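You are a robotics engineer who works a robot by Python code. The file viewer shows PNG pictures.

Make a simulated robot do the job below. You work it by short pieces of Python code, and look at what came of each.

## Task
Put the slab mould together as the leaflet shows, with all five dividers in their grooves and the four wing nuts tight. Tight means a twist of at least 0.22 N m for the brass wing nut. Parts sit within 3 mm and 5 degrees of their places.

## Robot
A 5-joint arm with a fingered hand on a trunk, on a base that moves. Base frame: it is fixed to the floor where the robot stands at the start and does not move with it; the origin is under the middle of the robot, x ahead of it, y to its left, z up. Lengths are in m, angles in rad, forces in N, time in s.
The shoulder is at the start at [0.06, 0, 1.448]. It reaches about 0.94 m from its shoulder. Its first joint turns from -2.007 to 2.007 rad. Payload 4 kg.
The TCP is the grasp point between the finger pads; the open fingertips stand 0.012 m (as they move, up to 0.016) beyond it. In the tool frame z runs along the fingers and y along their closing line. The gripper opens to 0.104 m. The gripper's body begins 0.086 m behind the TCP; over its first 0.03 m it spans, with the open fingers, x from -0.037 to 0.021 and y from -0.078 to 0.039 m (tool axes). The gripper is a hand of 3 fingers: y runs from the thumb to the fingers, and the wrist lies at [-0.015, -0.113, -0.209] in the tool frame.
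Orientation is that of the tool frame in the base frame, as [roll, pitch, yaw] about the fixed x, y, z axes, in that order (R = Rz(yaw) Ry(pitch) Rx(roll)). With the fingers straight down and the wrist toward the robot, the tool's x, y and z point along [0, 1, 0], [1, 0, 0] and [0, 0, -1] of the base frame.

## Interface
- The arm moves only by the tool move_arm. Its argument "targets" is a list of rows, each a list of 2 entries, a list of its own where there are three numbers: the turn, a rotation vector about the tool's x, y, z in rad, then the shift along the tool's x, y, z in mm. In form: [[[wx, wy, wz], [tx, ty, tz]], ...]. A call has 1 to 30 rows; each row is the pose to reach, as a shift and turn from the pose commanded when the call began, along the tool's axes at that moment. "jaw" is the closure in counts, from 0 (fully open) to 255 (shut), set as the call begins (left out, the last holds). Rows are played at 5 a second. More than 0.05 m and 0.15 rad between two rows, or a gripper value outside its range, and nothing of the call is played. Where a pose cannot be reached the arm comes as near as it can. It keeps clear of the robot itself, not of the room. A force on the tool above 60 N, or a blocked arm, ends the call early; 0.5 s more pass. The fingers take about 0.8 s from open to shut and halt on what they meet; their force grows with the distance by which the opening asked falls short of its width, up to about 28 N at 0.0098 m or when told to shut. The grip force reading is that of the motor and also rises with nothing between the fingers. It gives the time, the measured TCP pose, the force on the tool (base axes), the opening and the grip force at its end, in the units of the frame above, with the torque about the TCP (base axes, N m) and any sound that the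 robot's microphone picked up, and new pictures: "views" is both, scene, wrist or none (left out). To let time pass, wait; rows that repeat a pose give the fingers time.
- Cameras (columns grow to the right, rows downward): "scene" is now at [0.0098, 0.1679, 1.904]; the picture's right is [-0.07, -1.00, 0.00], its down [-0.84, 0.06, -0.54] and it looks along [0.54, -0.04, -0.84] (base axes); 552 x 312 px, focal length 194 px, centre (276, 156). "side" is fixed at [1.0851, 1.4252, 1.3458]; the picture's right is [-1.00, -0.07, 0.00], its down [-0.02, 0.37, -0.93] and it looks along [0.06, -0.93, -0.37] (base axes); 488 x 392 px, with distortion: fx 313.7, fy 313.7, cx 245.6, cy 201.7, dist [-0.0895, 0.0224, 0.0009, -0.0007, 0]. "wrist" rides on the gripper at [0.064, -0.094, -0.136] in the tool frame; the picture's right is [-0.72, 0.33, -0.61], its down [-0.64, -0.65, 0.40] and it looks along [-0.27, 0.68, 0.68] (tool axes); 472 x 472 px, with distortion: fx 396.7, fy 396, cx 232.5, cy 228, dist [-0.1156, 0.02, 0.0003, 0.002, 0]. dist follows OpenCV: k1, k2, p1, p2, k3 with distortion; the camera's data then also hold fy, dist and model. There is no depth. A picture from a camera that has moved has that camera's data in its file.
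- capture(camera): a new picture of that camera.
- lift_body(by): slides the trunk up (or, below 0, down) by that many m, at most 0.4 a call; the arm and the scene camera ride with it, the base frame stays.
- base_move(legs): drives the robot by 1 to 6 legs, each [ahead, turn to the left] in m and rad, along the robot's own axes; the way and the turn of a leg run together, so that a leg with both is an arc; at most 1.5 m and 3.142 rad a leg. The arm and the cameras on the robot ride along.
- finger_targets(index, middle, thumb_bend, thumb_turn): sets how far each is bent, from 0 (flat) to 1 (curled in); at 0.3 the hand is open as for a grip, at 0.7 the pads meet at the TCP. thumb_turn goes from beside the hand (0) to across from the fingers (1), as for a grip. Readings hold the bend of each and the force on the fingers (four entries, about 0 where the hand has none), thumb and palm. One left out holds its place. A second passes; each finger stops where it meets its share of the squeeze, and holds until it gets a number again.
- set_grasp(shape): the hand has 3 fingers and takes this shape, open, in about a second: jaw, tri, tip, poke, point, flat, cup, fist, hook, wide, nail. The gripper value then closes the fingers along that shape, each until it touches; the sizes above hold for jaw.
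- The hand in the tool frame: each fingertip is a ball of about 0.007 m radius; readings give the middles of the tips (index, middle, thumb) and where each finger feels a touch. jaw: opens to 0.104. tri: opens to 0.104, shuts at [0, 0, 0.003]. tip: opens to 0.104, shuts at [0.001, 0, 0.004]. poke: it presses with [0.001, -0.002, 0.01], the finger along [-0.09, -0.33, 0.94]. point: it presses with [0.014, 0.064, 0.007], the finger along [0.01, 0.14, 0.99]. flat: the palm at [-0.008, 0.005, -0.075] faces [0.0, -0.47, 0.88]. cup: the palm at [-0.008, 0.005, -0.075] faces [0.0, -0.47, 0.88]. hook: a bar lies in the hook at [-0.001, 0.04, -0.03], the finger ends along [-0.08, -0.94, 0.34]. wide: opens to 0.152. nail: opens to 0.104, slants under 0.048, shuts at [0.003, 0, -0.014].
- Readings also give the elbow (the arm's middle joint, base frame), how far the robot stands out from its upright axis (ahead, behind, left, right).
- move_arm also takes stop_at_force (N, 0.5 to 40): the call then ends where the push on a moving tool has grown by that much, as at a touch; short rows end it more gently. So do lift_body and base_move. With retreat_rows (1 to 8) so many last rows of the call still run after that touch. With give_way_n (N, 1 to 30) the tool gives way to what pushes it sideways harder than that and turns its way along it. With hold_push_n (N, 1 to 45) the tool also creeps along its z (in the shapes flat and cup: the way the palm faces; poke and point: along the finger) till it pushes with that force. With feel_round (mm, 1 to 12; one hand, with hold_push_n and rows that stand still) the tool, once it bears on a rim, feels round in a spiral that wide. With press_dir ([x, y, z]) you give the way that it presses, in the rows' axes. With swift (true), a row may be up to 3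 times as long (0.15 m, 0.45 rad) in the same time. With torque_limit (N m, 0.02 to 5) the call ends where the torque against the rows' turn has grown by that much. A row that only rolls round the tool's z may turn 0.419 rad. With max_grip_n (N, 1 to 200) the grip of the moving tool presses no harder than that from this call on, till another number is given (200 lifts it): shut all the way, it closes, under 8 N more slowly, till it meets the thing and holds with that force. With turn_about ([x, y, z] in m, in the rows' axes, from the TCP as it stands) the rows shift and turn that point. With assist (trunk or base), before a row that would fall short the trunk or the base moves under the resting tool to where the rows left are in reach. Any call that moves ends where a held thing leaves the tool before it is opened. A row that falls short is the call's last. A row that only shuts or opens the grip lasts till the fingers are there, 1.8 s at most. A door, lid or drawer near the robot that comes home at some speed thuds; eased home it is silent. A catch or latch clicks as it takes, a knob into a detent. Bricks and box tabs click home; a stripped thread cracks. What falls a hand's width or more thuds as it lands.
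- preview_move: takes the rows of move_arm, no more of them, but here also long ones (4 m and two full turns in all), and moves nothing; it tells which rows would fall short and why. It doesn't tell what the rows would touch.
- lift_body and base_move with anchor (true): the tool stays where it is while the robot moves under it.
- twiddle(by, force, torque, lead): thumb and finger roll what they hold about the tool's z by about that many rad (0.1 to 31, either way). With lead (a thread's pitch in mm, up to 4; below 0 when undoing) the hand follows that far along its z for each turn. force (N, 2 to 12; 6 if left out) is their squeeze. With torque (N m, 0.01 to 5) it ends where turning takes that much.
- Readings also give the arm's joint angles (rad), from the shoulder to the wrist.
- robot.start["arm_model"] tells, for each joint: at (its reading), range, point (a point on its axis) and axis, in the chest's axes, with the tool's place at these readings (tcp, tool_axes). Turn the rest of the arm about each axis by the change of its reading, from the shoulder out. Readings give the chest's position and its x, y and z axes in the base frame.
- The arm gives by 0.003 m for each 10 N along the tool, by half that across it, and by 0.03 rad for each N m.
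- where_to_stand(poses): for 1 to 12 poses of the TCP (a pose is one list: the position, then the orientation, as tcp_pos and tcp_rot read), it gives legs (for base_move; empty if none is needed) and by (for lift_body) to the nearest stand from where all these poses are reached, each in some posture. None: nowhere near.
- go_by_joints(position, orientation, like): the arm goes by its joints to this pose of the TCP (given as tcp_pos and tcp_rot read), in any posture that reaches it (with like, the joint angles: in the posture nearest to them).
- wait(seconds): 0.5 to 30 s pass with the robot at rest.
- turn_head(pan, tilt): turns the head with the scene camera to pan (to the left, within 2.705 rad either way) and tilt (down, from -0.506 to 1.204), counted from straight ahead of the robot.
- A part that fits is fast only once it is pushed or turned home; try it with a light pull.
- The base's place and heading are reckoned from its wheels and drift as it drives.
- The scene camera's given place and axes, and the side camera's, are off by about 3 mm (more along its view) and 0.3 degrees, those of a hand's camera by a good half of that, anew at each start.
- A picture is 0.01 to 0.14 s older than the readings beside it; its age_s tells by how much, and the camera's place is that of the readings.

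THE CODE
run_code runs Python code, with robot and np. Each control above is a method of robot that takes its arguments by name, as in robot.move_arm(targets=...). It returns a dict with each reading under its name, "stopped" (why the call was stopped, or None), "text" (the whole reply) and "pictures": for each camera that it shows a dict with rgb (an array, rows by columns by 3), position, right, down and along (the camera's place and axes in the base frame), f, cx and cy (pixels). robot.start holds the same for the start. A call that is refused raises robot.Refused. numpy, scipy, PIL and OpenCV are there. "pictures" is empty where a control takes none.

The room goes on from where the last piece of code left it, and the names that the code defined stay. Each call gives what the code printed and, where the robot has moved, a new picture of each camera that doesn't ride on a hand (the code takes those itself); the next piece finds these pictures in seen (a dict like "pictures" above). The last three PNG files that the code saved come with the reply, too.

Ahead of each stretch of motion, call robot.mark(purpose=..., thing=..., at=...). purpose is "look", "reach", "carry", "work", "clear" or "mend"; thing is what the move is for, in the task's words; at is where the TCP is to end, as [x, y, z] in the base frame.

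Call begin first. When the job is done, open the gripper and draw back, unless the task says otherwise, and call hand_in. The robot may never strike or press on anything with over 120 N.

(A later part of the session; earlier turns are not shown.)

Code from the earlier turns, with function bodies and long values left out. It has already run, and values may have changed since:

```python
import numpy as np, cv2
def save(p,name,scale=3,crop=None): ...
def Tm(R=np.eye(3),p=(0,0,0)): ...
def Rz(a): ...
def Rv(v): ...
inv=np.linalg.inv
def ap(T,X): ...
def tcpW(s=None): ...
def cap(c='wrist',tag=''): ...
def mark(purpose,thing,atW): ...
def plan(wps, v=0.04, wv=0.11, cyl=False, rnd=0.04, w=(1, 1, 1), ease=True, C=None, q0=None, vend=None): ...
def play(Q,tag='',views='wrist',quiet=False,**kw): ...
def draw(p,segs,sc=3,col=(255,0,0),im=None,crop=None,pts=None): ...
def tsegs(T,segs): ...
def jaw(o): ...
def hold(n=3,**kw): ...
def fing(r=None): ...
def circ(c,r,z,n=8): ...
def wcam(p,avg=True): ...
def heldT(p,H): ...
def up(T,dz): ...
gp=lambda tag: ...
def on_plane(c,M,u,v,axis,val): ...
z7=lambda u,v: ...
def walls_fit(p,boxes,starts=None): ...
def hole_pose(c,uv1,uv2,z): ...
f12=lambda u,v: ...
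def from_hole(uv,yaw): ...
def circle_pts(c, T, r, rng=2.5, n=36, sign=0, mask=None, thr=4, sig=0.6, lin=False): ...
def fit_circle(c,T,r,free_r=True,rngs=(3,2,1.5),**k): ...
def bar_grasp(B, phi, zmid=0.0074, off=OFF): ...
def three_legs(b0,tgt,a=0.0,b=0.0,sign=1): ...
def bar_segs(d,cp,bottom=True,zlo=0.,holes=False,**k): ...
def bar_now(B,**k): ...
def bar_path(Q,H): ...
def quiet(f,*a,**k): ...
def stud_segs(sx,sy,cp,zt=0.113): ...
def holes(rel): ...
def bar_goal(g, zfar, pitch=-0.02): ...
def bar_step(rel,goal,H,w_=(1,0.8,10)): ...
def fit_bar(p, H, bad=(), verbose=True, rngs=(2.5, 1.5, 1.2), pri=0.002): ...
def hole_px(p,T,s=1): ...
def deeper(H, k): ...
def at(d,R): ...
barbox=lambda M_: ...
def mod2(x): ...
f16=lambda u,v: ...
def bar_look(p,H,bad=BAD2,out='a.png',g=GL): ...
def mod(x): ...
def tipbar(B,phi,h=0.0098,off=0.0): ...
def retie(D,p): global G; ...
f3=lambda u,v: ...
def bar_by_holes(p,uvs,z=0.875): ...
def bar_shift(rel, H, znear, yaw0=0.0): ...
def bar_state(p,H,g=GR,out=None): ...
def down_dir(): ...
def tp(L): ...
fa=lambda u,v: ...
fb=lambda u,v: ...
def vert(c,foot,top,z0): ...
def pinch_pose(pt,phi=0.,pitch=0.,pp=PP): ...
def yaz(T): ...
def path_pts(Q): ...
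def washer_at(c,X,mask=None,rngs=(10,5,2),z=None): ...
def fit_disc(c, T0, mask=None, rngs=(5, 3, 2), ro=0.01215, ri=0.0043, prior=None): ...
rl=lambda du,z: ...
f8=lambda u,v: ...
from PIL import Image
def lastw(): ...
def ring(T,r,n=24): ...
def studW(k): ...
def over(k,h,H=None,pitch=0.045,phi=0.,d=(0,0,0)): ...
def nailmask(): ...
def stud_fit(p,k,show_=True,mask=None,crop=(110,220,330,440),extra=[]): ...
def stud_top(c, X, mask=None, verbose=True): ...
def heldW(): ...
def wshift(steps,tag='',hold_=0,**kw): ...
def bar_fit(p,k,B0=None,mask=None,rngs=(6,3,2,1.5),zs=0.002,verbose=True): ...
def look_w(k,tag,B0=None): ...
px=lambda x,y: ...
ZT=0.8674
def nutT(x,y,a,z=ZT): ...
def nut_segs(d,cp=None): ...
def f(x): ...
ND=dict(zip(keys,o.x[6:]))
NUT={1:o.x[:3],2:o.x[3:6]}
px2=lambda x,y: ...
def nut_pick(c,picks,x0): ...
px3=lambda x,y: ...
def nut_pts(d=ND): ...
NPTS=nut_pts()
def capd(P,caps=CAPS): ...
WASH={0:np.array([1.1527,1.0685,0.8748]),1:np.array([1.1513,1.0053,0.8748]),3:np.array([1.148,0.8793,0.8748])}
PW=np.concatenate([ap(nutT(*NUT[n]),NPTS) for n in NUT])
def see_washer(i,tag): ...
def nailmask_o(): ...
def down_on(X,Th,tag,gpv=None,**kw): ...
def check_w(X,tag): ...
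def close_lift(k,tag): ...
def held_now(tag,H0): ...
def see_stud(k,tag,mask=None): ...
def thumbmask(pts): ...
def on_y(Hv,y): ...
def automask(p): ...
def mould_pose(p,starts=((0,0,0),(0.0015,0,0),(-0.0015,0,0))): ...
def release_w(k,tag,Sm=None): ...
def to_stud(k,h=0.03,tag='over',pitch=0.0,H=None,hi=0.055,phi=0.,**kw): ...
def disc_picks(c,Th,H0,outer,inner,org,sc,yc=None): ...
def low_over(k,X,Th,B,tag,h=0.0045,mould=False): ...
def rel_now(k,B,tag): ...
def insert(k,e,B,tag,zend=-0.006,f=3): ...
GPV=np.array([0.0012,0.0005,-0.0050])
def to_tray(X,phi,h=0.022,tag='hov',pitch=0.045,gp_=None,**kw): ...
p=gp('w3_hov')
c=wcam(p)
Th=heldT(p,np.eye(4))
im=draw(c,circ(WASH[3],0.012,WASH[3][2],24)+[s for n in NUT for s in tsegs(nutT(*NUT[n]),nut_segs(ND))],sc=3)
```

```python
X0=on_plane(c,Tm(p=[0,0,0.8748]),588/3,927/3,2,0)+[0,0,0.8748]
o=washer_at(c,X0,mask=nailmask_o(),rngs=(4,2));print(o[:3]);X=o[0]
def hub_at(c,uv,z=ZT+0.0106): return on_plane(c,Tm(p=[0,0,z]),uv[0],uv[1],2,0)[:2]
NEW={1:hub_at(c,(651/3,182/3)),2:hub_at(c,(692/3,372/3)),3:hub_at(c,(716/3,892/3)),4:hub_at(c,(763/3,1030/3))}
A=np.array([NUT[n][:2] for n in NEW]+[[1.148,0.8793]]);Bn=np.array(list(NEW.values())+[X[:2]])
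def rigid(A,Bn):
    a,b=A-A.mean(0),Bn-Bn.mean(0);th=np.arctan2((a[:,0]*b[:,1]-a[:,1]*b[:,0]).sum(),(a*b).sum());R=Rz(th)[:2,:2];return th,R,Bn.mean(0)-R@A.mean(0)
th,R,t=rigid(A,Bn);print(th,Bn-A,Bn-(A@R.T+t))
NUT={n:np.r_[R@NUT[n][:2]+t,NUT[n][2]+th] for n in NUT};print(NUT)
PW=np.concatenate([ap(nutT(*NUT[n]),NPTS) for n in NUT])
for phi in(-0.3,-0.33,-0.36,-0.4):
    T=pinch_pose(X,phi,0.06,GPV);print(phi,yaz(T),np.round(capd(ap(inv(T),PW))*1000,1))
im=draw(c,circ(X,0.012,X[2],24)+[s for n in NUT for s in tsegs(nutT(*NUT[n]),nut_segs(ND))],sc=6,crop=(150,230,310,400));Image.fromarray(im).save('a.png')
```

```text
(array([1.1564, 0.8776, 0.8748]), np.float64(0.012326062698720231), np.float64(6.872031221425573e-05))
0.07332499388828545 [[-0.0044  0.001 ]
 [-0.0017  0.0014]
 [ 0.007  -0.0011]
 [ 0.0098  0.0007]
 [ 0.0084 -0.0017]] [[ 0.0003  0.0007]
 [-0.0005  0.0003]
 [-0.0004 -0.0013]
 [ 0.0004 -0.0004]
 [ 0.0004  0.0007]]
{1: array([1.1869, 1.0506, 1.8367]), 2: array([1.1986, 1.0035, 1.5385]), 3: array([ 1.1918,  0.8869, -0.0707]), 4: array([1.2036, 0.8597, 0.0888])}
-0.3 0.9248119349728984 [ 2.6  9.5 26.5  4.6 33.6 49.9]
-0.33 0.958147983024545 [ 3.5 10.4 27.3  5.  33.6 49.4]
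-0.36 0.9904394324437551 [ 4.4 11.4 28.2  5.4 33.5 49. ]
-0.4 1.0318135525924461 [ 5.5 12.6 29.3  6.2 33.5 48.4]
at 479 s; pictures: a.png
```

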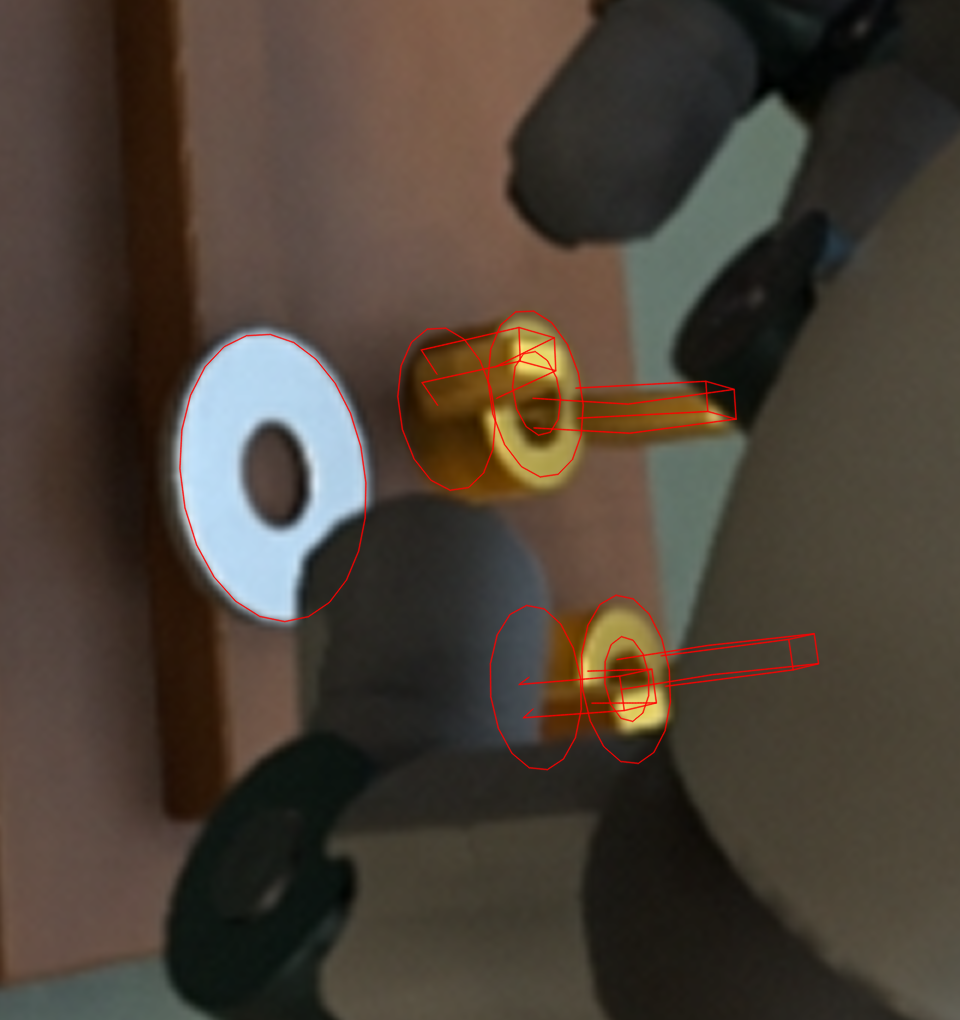

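```python
Xc=c['position']+(X-c['position'])*(0.01224/0.012326);print(Xc)
r=down_on(Xc,Th,'w3_down',stop_at_force=4)
X,Th,Tw=check_w(Xc,'w3_down')
```

```text
[1.1553 0.8775 0.8757]
d [ 0.0124 -0.0011 -0.0294]
t 481.1 stop None | tcpW [1.1569 0.8768 0.8682] y [0.5969 0.8005 0.0549] z [ 0.2717 -0.1372 -0.9526] | F [-0.1142  0.0834 -0.2   ] M [0.0167 0.0228 0.    ] open 0.0279 grip 0.1 | q [-0.862  1.056  1.71  -0.38  -0.45 ] base [ 0.586   0.5631 -0.2874] chest z 1.2484
   >> ["joints allow a turn about the tool's z of: [0.0, 0.0]"]
bend [0.71, 0.93, 0.5, 1.0] ff [0.0, 0.0, 0.1, 0.0, 0.1, 0.0] tips [[0.0016, 0.021, -0.0132], [-0.0084, -0.0027, -0.0468], [0.0021, -0.0208, -0.0152]] touch None
washer [1.152  0.8777 0.8757] r 0.01197087837896064 in tool [ 0.0022 -0.0022 -0.0087]
disc in tool [ 0.001  -0.0004 -0.0062] n [-0.0056 -0.0133  0.9999] 0.08601491476927133
at 481 s; pictures: scene, side, a.png
```

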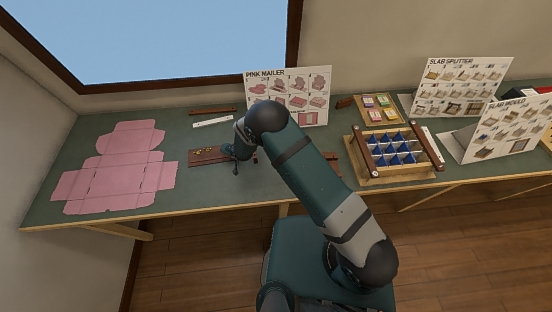

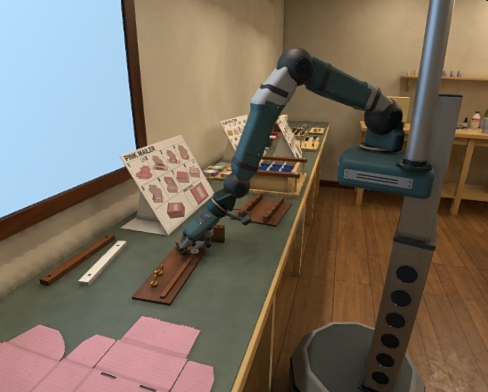

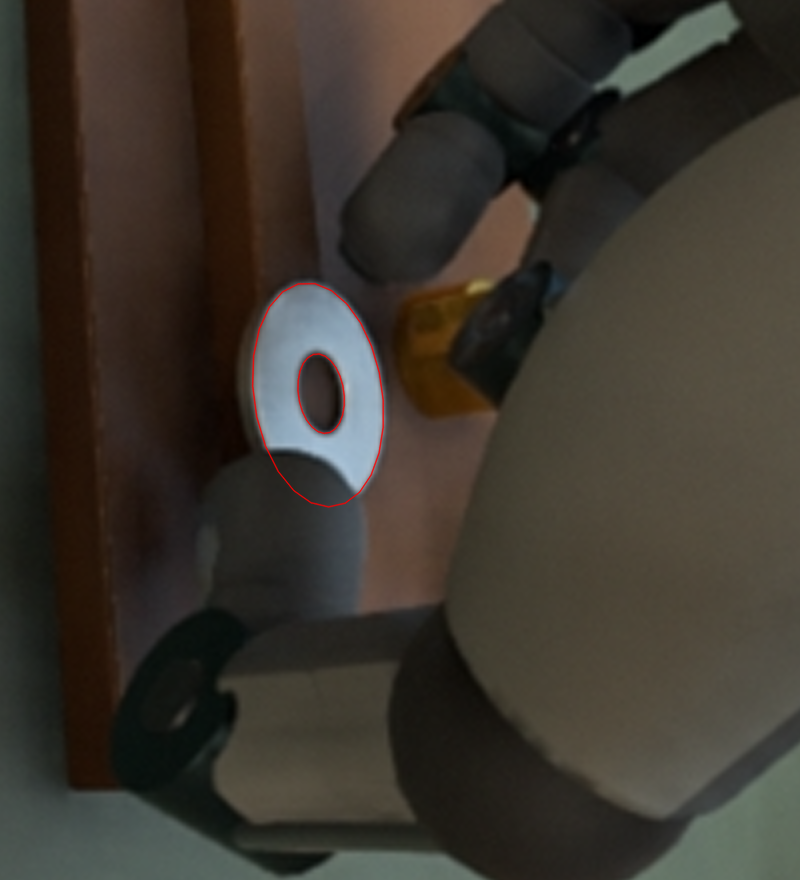

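```python
r=wshift([((0,0,0.001),1)],'w3_up',views=None,quiet=True)
r=hold(5,tag='w3_grip',jaw=255,max_grip_n=5,views=None);fing(r)
Hh=held_now('w3_grip',inv(Th)@Tw)
```

```text
>> ["joints allow a turn about the tool's z of: [0.0, 0.0]"]
t 483.5 stop None | tcpW [1.1563 0.8754 0.8717] y [0.5974 0.8    0.0559] z [ 0.2714 -0.1361 -0.9528] | F [ 0.358 -0.349  2.1  ] M [ 0.0228 -0.0167  0.01  ] open 0.017 grip 4.9 | q [-0.862  1.051  1.714 -0.379 -0.45 ] base [ 0.586   0.5631 -0.2874] chest z 1.2484
   >> ['mean force: [-0.18, -0.28, 1.28]', 'touch: [[0.0042, 0.0104, -0.0075], -, [0.0024, -0.0121, -0.0067]]', "joints allow a turn about the tool's z of: [0.0, 0.0]"]
bend [0.73, 0.99, 0.5, 1.0] ff [5.9, 0.0, 0.0, 0.0, 6.1, 0.1] tips [[0.0026, 0.0143, -0.0139], [-0.008, -0.0033, -0.0561], [0.003, -0.0179, -0.0148]] touch [[0.0042, 0.0104, -0.0075], None, [0.0024, -0.0121, -0.0067]]
disc in tool [ 0.0006  0.0014 -0.0029] n tool [-0.2905  0.0477 -0.9558] 0.15173169336130457
at 484 s; pictures: scene, side, a.png
```

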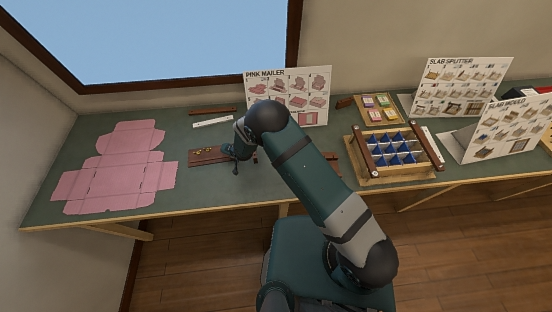

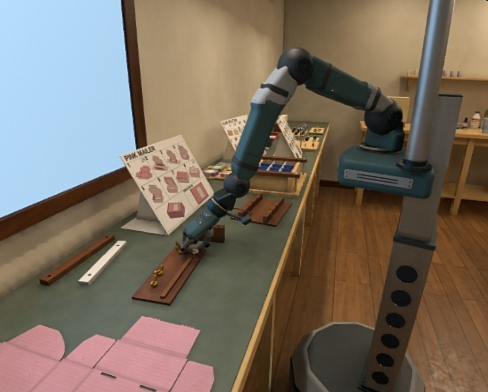

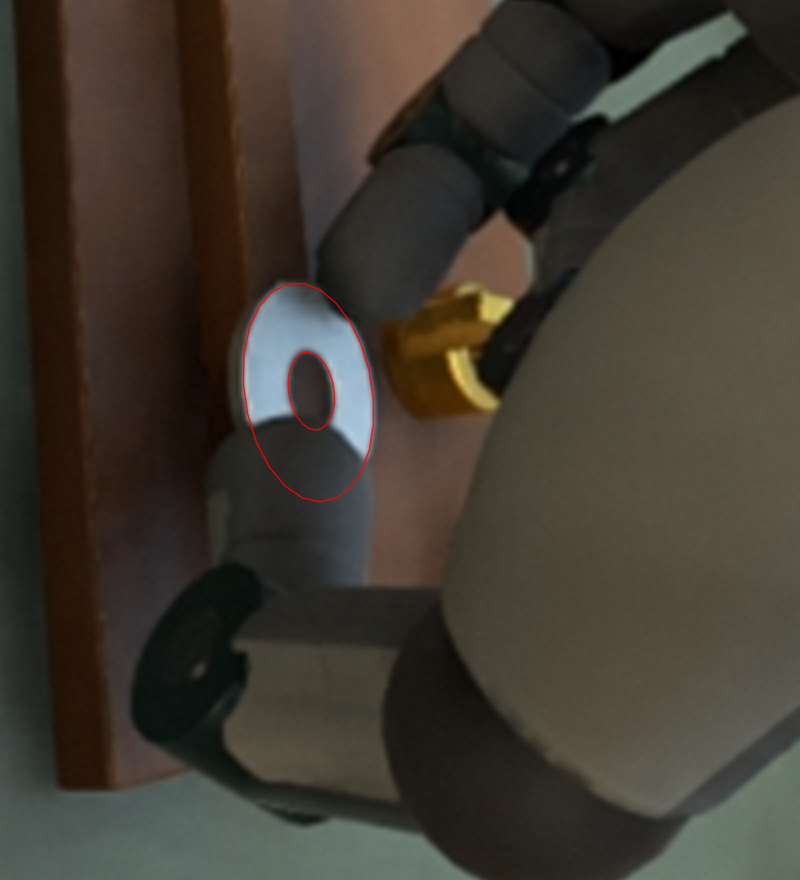

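```python
mark('carry','washer',over('NR',-0.007)[:3,3])
r=wshift([((0,0,0.003),2),((0,0,0.008),1),((0,0,0.016),1)],'w3_lift',views=None);fing(r)
Hh=held_now('w3_lift',Hh)
```

```text
t 484.7 stop stopped in row 4: the held thing left the tool; the commanded pose is now the measured one | tcpW [1.1581 0.8759 0.8758] y [0.5958 0.8014 0.053 ] z [ 0.2707 -0.1383 -0.9527] | F [-0.6544  0.3028 -0.6   ] M [ 0.0114 -0.0083 -0.01  ] open 0.0047 grip 0.1 | q [-0.862  1.038  1.719 -0.37  -0.45 ] base [ 0.586   0.5631 -0.2874] chest z 1.2476
   >> ["joints allow a turn about the tool's z of: [0.0, 0.0]", 'stopped in row 4: the held thing left the tool; the commanded pose is now the measured one']
bend [0.75, 0.94, 0.5, 1.0] ff [0.0, 0.0, 0.1, 0.0, 0.1, 0.0] tips [[0.004, 0.0065, -0.0129], [-0.0091, -0.0043, -0.048], [0.0035, -0.0111, -0.0148]] touch None
disc in tool [ 0.0092 -0.012  -0.0169] n tool [ 0.5534 -0.677  -0.4854] 0.46635861835490294
at 485 s; pictures: scene, side, a.png
```

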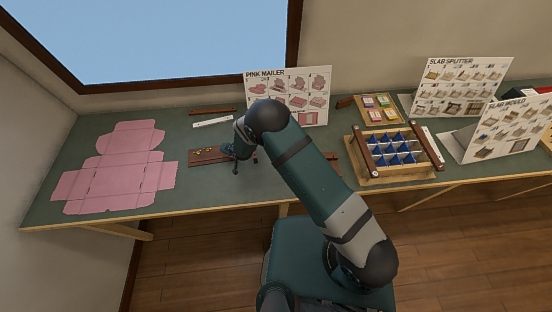

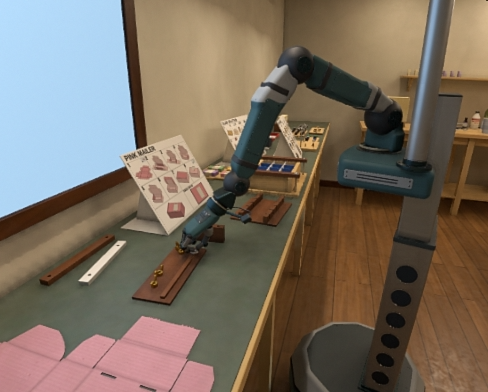

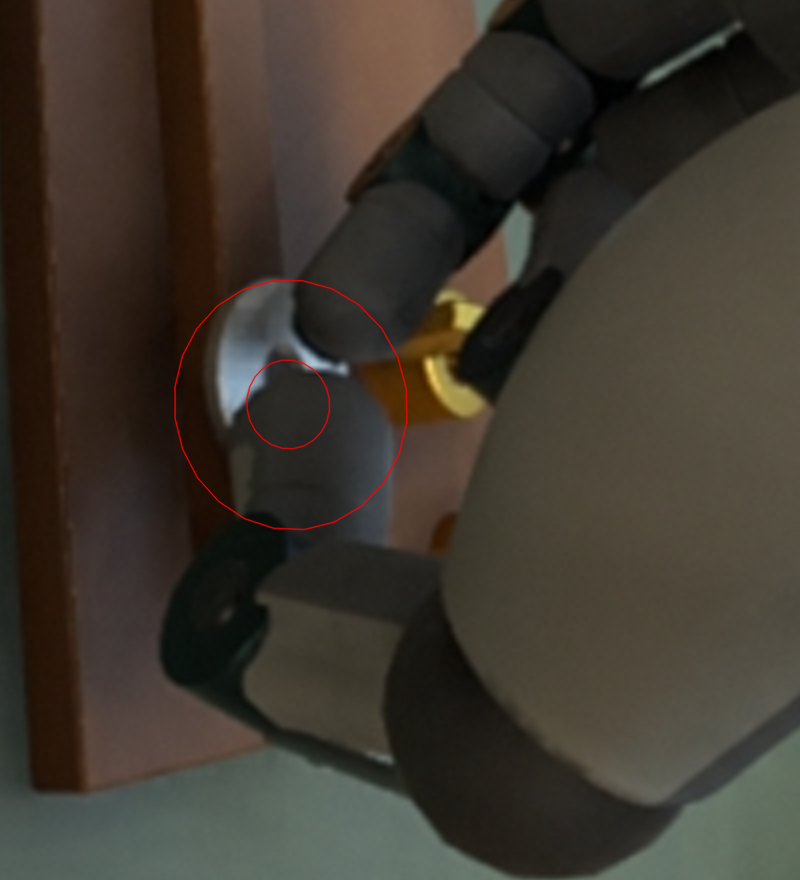

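```python
mark('mend','washer',tcpW()[:3,3]+[-0.001,0,-0.007])
r=hold(3,tag='w3_open',jaw=jaw(0.027),views=None);fing(r)
X,Th,Tw=check_w(np.array([1.1545,0.8775,0.8748]),'w3_open')
```

```text
t 485.9 stop None | tcpW [1.1579 0.8758 0.8763] y [0.5958 0.8014 0.053 ] z [ 0.2707 -0.1383 -0.9527] | F [-0.9881 -0.154  -0.7   ] M [-0.0145  0.0281 -0.01  ] open 0.0265 grip 0.1 | q [-0.862  1.038  1.719 -0.372 -0.45 ] base [ 0.586   0.5631 -0.2874] chest z 1.2476
   >> ['mean force: [0.22, 0.05, -0.04]', "joints allow a turn about the tool's z of: [0.0, 0.0]"]
bend [0.71, 0.93, 0.5, 1.0] ff [0.0, 0.0, 0.1, 0.1, 0.0, 0.0] tips [[0.0016, 0.0219, -0.0125], [-0.0086, -0.004, -0.0467], [0.0021, -0.0208, -0.0148]] touch None
washer [1.1575 0.8786 0.8748] r 0.01232398834332465 in tool [0.0022 0.0018 0.0012]
disc in tool [0.0028 0.0009 0.    ] n [-0.005  -0.0101  0.9999] 0.1101246953575108
at 486 s; pictures: scene, side, a.png
```

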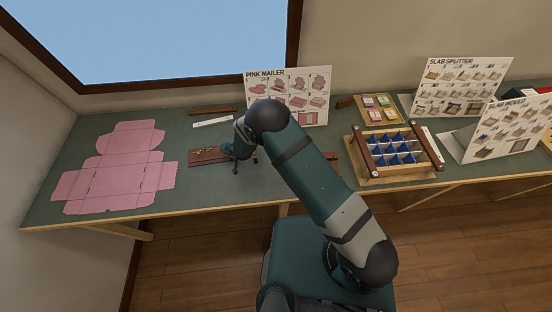

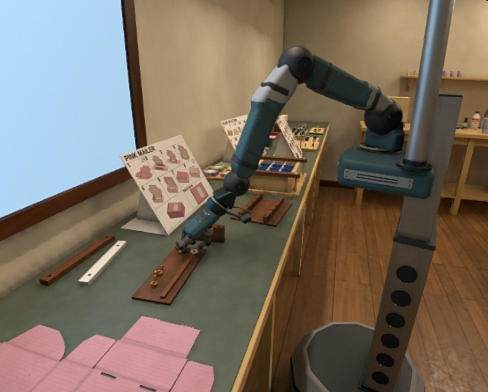

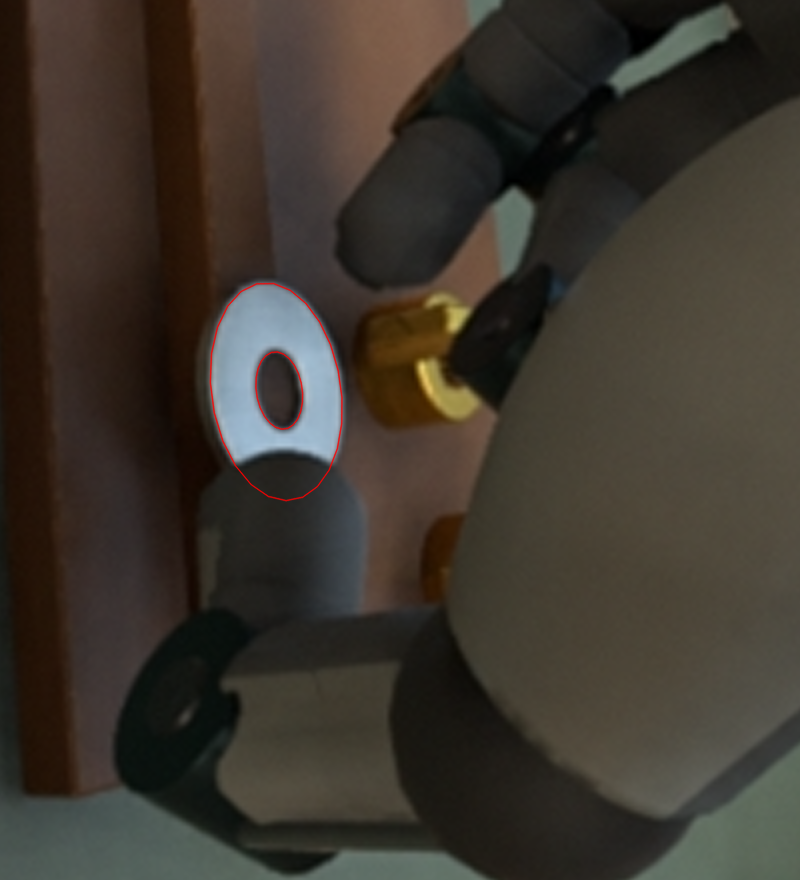

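```python
d=Tw[:3,3]-ap(Th,[0.0016,0.0003,-0.0064]);print(d)
r=wshift([(d*[1,1,0.5],1),(d*[1,1,0.85],1),(d,1)],'w3_down2',hold_=1,views=None);fing(r)
X,Th,Tw=check_w(X,'w3_down2')
```

```text
[ 0.0012  0.0003 -0.0065]
t 486.8 stop None | tcpW [1.1569 0.8759 0.8687] y [0.5968 0.8005 0.0549] z [ 0.2724 -0.1378 -0.9523] | F [ 0.3118 -0.0526  0.4   ] M [ 0.0213 -0.0068  0.01  ] open 0.0265 grip 0.0 | q [-0.862  1.058  1.707 -0.379 -0.45 ] base [ 0.586   0.5631 -0.2874] chest z 1.2476
   >> ['touch: [-, -, [-0.0026, -0.0151, -0.0073]]', "joints allow a turn about the tool's z of: [0.0, 0.0]"]
bend [0.71, 0.93, 0.5, 1.0] ff [0.0, 0.0, 0.0, 0.0, 0.4, 0.0] tips [[0.0016, 0.0219, -0.0125], [-0.0086, -0.004, -0.0467], [0.0021, -0.0208, -0.0148]] touch [None, None, [-0.0026, -0.0151, -0.0073]]
washer [1.1561 0.8784 0.8748] r 0.012332053197141256 in tool [ 0.0007  0.0016 -0.006 ]
disc in tool [ 0.0009  0.0016 -0.0062] n [-0.0137 -0.0075  0.9999] 0.11018528342415616
at 487 s; pictures: scene, side, a.png
```

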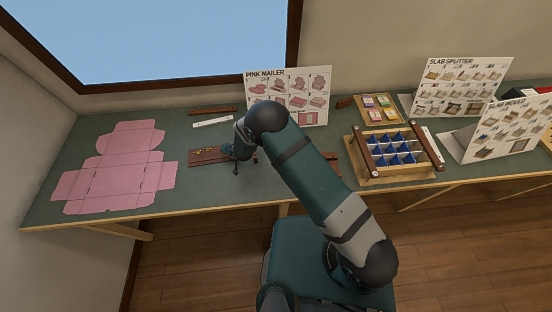

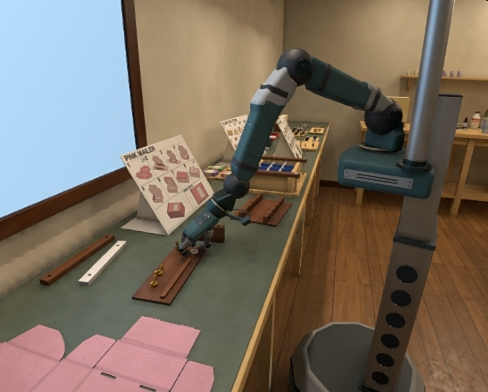

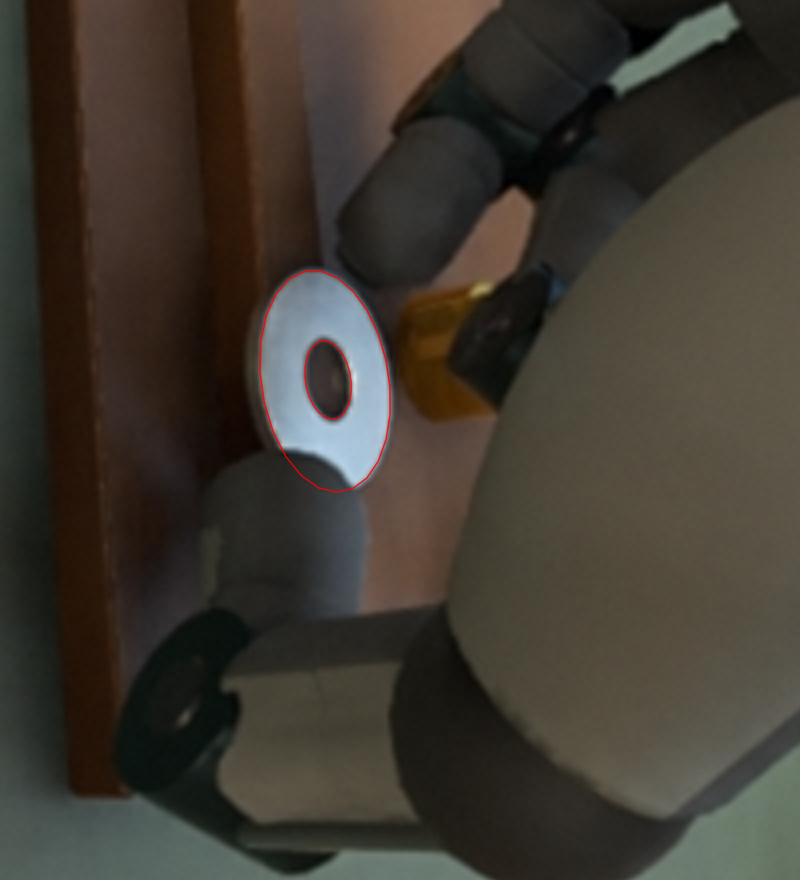

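```python
r=hold(5,tag='w3_grip2',jaw=255,max_grip_n=5,views=None);fing(r)
Hh=held_now('w3_grip2',inv(Th)@Tw)
```

```text
t 488.4 stop None | tcpW [1.1585 0.876  0.8705] y [0.5968 0.8005 0.0549] z [ 0.2724 -0.1378 -0.9523] | F [-0.1758  0.4786  1.8   ] M [-0.016  0.038 -0.02 ] open 0.0181 grip 5.2 | q [-0.86   1.058  1.705 -0.375 -0.45 ] base [ 0.586   0.5631 -0.2874] chest z 1.2481
   >> ['mean force: [-0.05, -0.5, 1.59]', 'touch: [[0.0008, 0.0118, -0.0065], -, [0.0042, -0.0126, -0.0107]]', "joints allow a turn about the tool's z of: [0.0, 0.0]"]
bend [0.72, 0.98, 0.5, 1.0] ff [6.1, 0.0, 0.0, 0.0, 6.7, 0.0] tips [[0.003, 0.0163, -0.0136], [-0.0089, -0.0039, -0.055], [0.0029, -0.017, -0.0153]] touch [[0.0008, 0.0118, -0.0065], None, [0.0042, -0.0126, -0.0107]]
disc in tool [ 0.0017  0.001  -0.0057] n tool [-0.2941  0.0404 -0.955 ] 0.1093635402530952
at 488 s; pictures: scene, side, a.png
```

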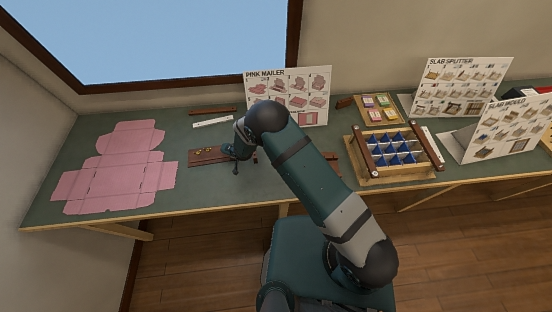

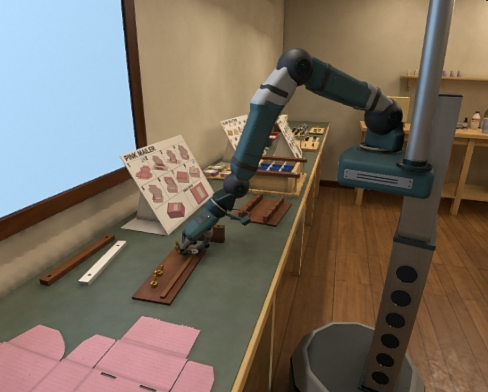

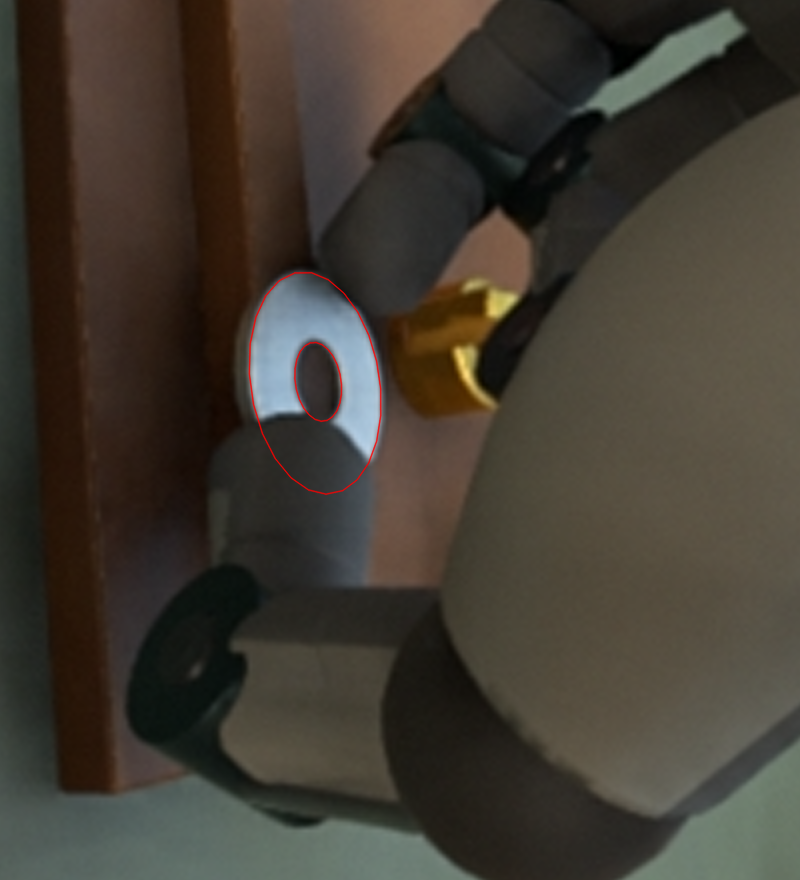

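```python
mark('carry','washer',over('NR',-0.007)[:3,3])
r=wshift([((0,0,0.003),3),((0,0,0.008),1),((0,0,0.014),1)],'w3_lift2',views=None);fing(r)
Hh=held_now('w3_lift2',Hh)
```

```text
t 490.2 stop stopped in row 5: the held thing left the tool; the commanded pose is now the measured one | tcpW [1.1588 0.8769 0.8833] y [0.5958 0.8013 0.053 ] z [ 0.27   -0.1377 -0.953 ] | F [0.5158 0.5864 0.1   ] M [ 0.0213 -0.0068  0.    ] open 0.0059 grip 0.0 | q [-0.862  1.023  1.723 -0.36  -0.45 ] base [ 0.586   0.5631 -0.2874] chest z 1.2481
   >> ["joints allow a turn about the tool's z of: [0.0, 0.0]", 'stopped in row 5: the held thing left the tool; the commanded pose is now the measured one']
bend [0.75, 0.93, 0.5, 1.0] ff [0.0, 0.0, 0.0, 0.1, 0.1, 0.0] tips [[0.0037, 0.0082, -0.0137], [-0.0093, -0.0042, -0.0482], [0.0032, -0.0116, -0.0152]] touch None
disc in tool [ 0.0465 -0.0736 -0.1008] n tool [-0.5214  0.3376 -0.7838] 0.044874019147699354
at 490 s; pictures: scene, side, a.png
```

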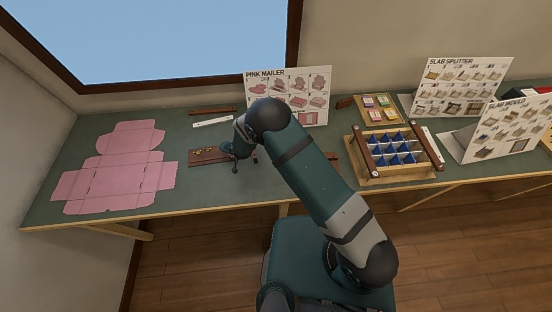

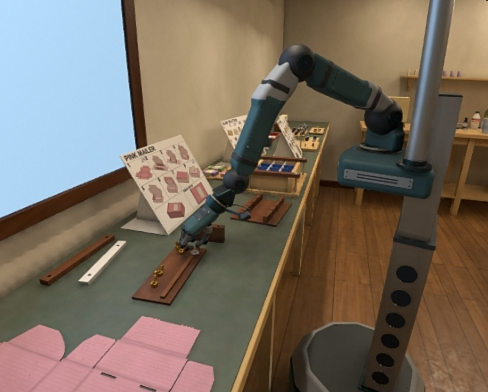

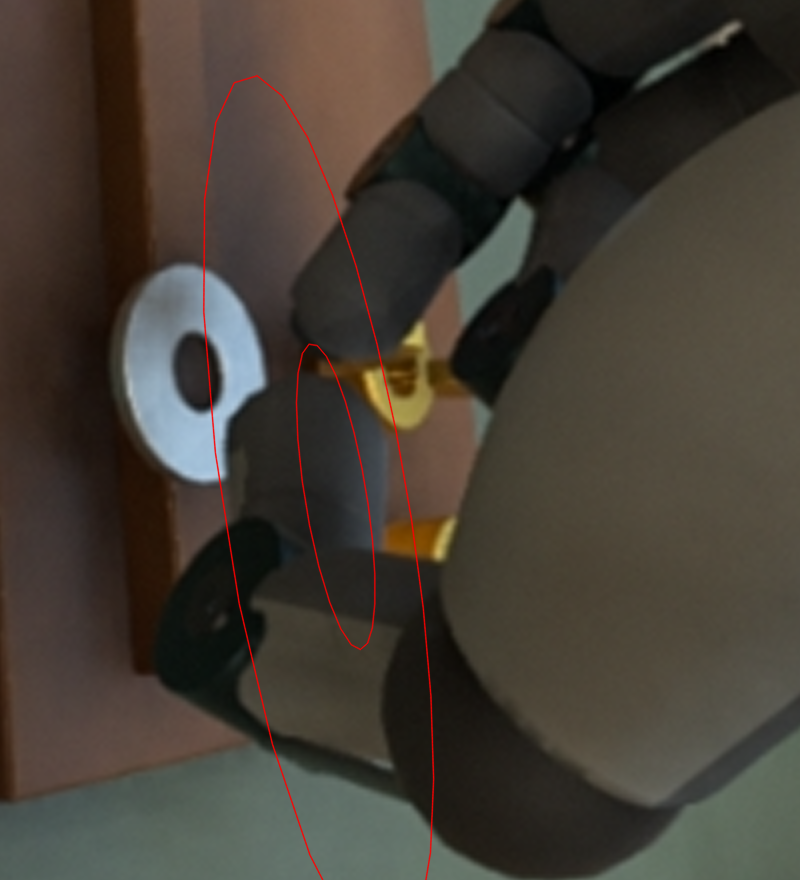

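```python
p=cap('wrist','w3_slip');c=wcam(p);Th=heldT(p,np.eye(4))
X0=on_plane(c,Tm(p=[0,0,0.8748]),150+197/4,200+372/4,2,0)+[0,0,0.8748]
best=[]
for rx in(-.2,0,.2):
    for ry in(-.3,0,.3):
        Tw,res,Es=fit_disc(c,Tm(Rv([rx,ry,0]),X0),rngs=(5,3,2));best.append((res,Tw,[len(E) for E in Es]))
best.sort(key=lambda a:a[0])
for a in best[:4]: print(a[0],a[1][:3,3],a[1][:3,2],a[2])
Tw=best[0][1]
im=draw(c,ring(Tw,0.0121)+ring(Tw,0.0043)+[s for n in NUT for s in tsegs(nutT(*NUT[n]),nut_segs(ND))],sc=7,crop=(150,240,300,400));Image.fromarray(im).save('a.png');save(c,'b.png',2)
save(seen['side'],'c.png',10,crop=(150,210,240,310))
```

```text
0.08646389060150417 [1.1527 0.8824 0.8749] [-0.0109 -0.0061  0.9999] [51, 30]
0.08659690694353545 [1.1527 0.8824 0.8749] [-0.0109 -0.0061  0.9999] [51, 30]
0.0881304621220165 [1.1527 0.8824 0.8749] [-0.011  -0.0062  0.9999] [51, 30]
0.08907961309754034 [1.1527 0.8824 0.8749] [-0.0109 -0.0061  0.9999] [51, 30]
at 490 s; pictures: a.png, b.png, c.png
```

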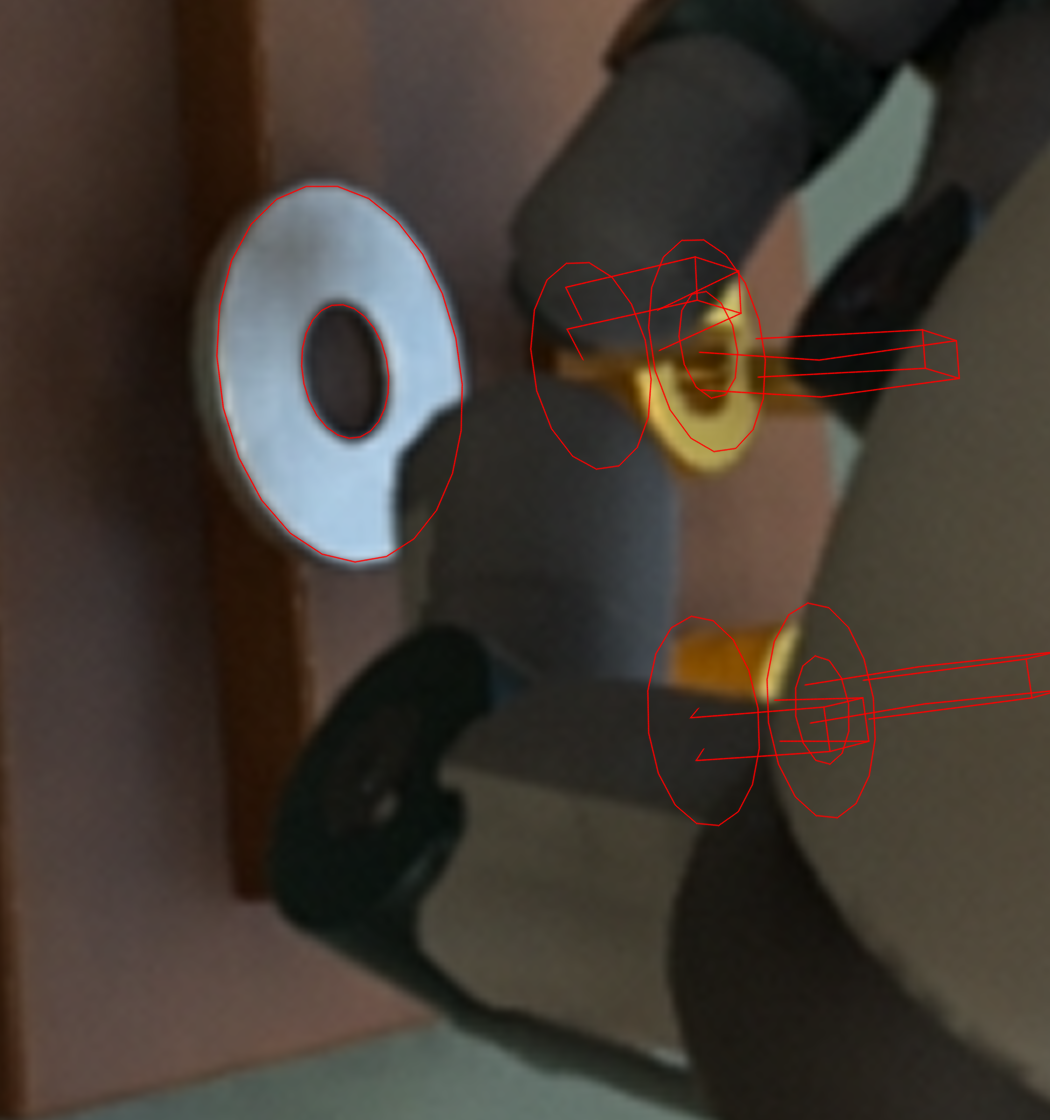

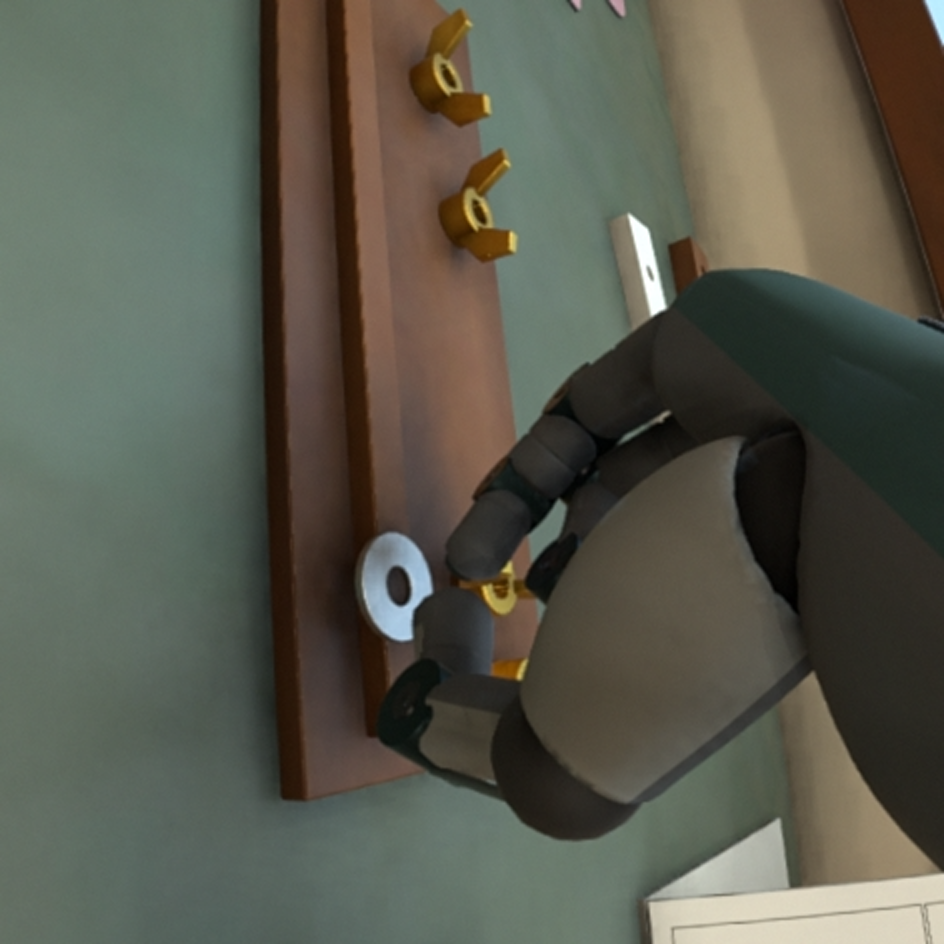

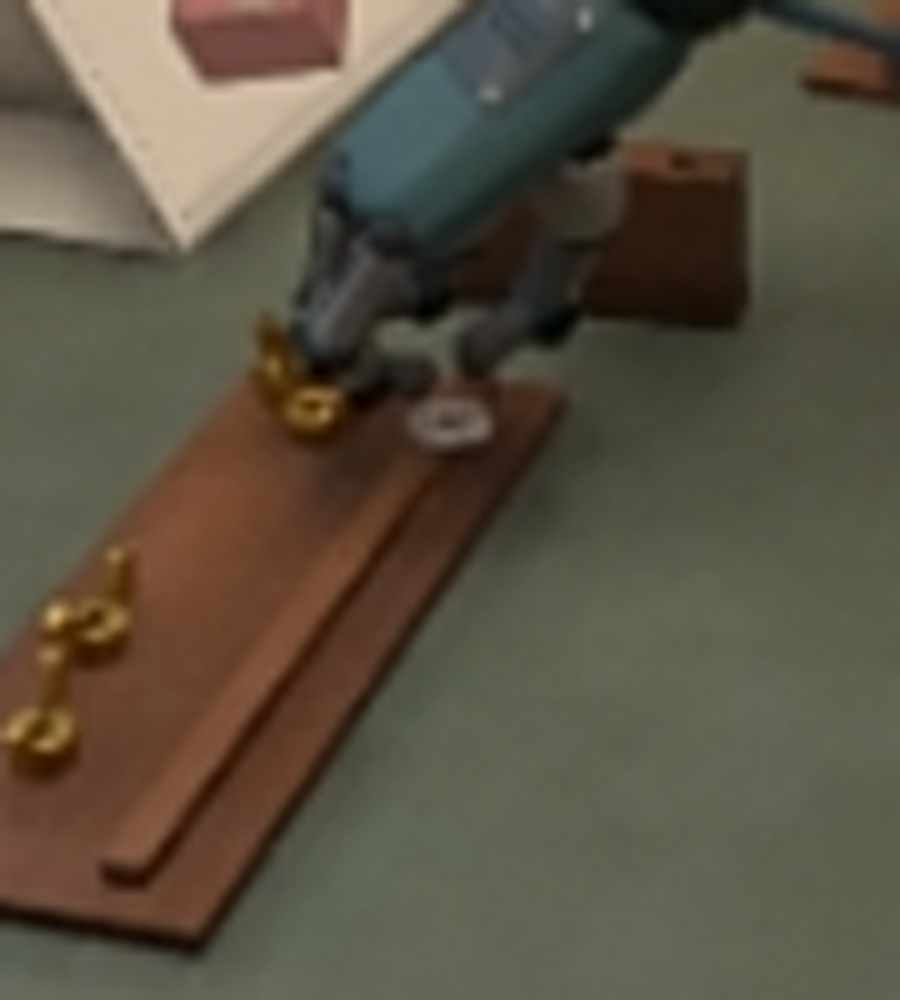

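```python
NUT[3][1]-=0.0013;NUT[4][1]-=0.0008;PW=np.concatenate([ap(nutT(*NUT[n]),NPTS) for n in NUT])
WASH[3]=Tw[:3,3].copy();GPV=np.array([0.0016,0.0008,-0.0082])
for phi in(-0.05,-0.08,-0.11,-0.14,-0.17):
    T=pinch_pose(WASH[3],phi,0.04,GPV);print(phi,yaz(T),np.round(capd(ap(inv(T),PW))*1000,1))
```

```text
-0.05 0.625509142592056 [ 1.   6.9 21.  -0.9 34.5 50.7]
-0.08 0.665424019011349 [ 2.   8.1 22.2 -0.8 34.3 50.6]
-0.11 0.7050103461351088 [ 2.9  9.1 23.4 -0.4 34.2 50.4]
-0.14 0.7441314790369996 [ 3.9 10.2 24.7 -0.1 34.  50.3]
-0.17 0.7826598612949476 [ 4.8 11.2 26.   0.3 33.8 50.1]
at 490 s; pictures: none, as the robot has not moved
```

```python
GPV=np.array([0.0016,0.0008,-0.0078])
Tg=pinch_pose(WASH[3],-0.14,0.055,GPV)
mark('mend','washer',Tg[:3,3])
Q=plan([up(Tg,0.021)],v=0.01,wv=0.06);print(len(Q));print(path_pts(Q))
r=play(Q,'w3_hov2',views=None,jaw=jaw(0.027));fing(r)
X,Th,Tw=check_w(WASH[3],'w3_hov2')
```

```text
8
[[1.1588 0.8769 0.8833]
 [1.1585 0.8772 0.8837]
 [1.1577 0.8777 0.8845]
 [1.1568 0.8784 0.8855]
 [1.1558 0.879  0.8866]
 [1.155  0.8796 0.8874]
 [1.1545 0.88   0.888 ]
 [1.1542 0.8801 0.8883]]
t 491.9 stop None | tcpW [1.1547 0.8807 0.8882] y [0.735  0.6755 0.059 ] z [ 0.1389 -0.0649 -0.9882] | F [-0.2656 -0.2438  0.4   ] M [ 0.0015 -0.0099 -0.02  ] open 0.0271 grip 0.0 | q [-0.855  1.005  1.714 -0.293 -0.218] base [ 0.586   0.5631 -0.2874] chest z 1.2481
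   >> ["joints allow a turn about the tool's z of: [0.0, 0.0]"]
bend [0.71, 0.93, 0.5, 1.0] ff [0.0, 0.0, 0.0, 0.0, 0.1, 0.0] tips [[0.0026, 0.0197, -0.0139], [-0.0094, -0.0035, -0.0466], [0.003, -0.0208, -0.0152]] touch None
washer [1.1523 0.8833 0.8749] r 0.012215904238990839 in tool [ 0.0055 -0.0013  0.0127]
disc in tool [ 0.005  -0.0002  0.0143] n [-0.0203 -0.016   0.9997] 0.0887516687268497
at 492 s; pictures: scene, side, a.png
```

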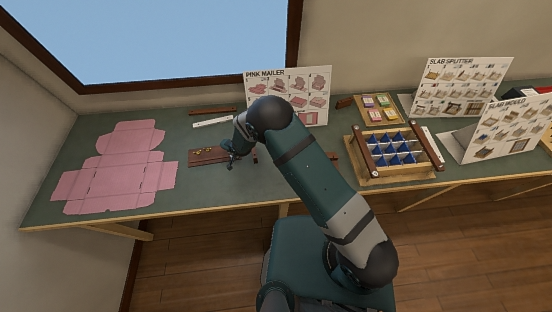

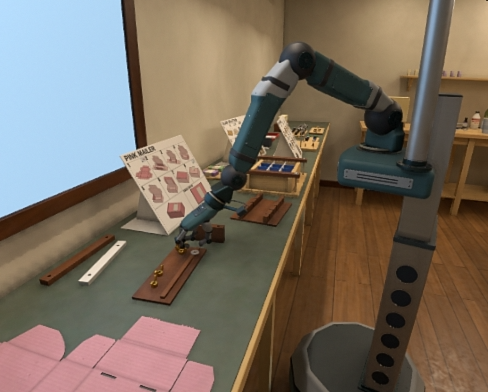

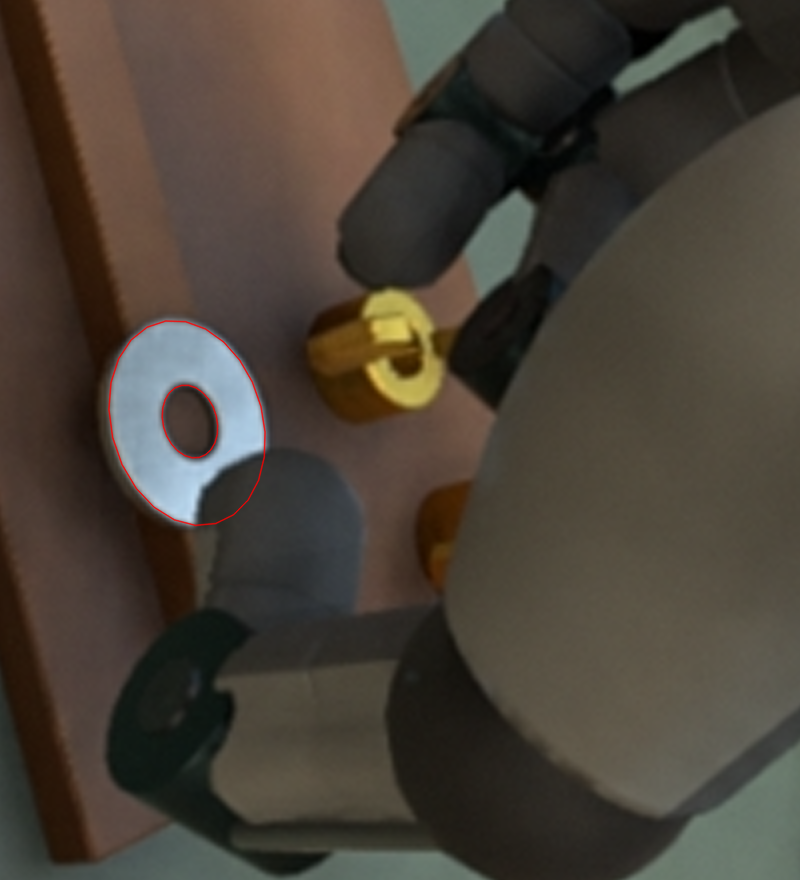

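```python
Xm=(X+Tw[:3,3])/2
r=down_on(Xm,Th,'w3_down3')
X,Th,Tw=check_w(Xm,'w3_down3')
```

```text
d [-0.0006  0.0002 -0.0217]
t 493.1 stop None | tcpW [1.1527 0.8792 0.8664] y [0.7336 0.677  0.059 ] z [ 0.139  -0.0646 -0.9882] | F [ 0.5466  0.3888 -0.5   ] M [ 0.0114 -0.0083 -0.03  ] open 0.0271 grip 0.0 | q [-0.857  1.059  1.689 -0.323 -0.218] base [ 0.586   0.5631 -0.2874] chest z 1.2481
   >> ["joints allow a turn about the tool's z of: [0.0, 0.0]"]
bend [0.71, 0.93, 0.5, 1.0] ff [0.0, 0.1, 0.1, 0.1, 0.0, 0.1] tips [[0.0026, 0.0197, -0.0139], [-0.0094, -0.0035, -0.0466], [0.003, -0.0208, -0.0152]] touch None
washer [1.1536 0.8817 0.8741] r 0.012367045828651654 in tool [ 0.0002  0.0022 -0.0072]
disc in tool [ 0.0008  0.0014 -0.0084] n [-0.0118 -0.0087  0.9999] 0.09731058854471446
at 493 s; pictures: scene, side, a.png
```

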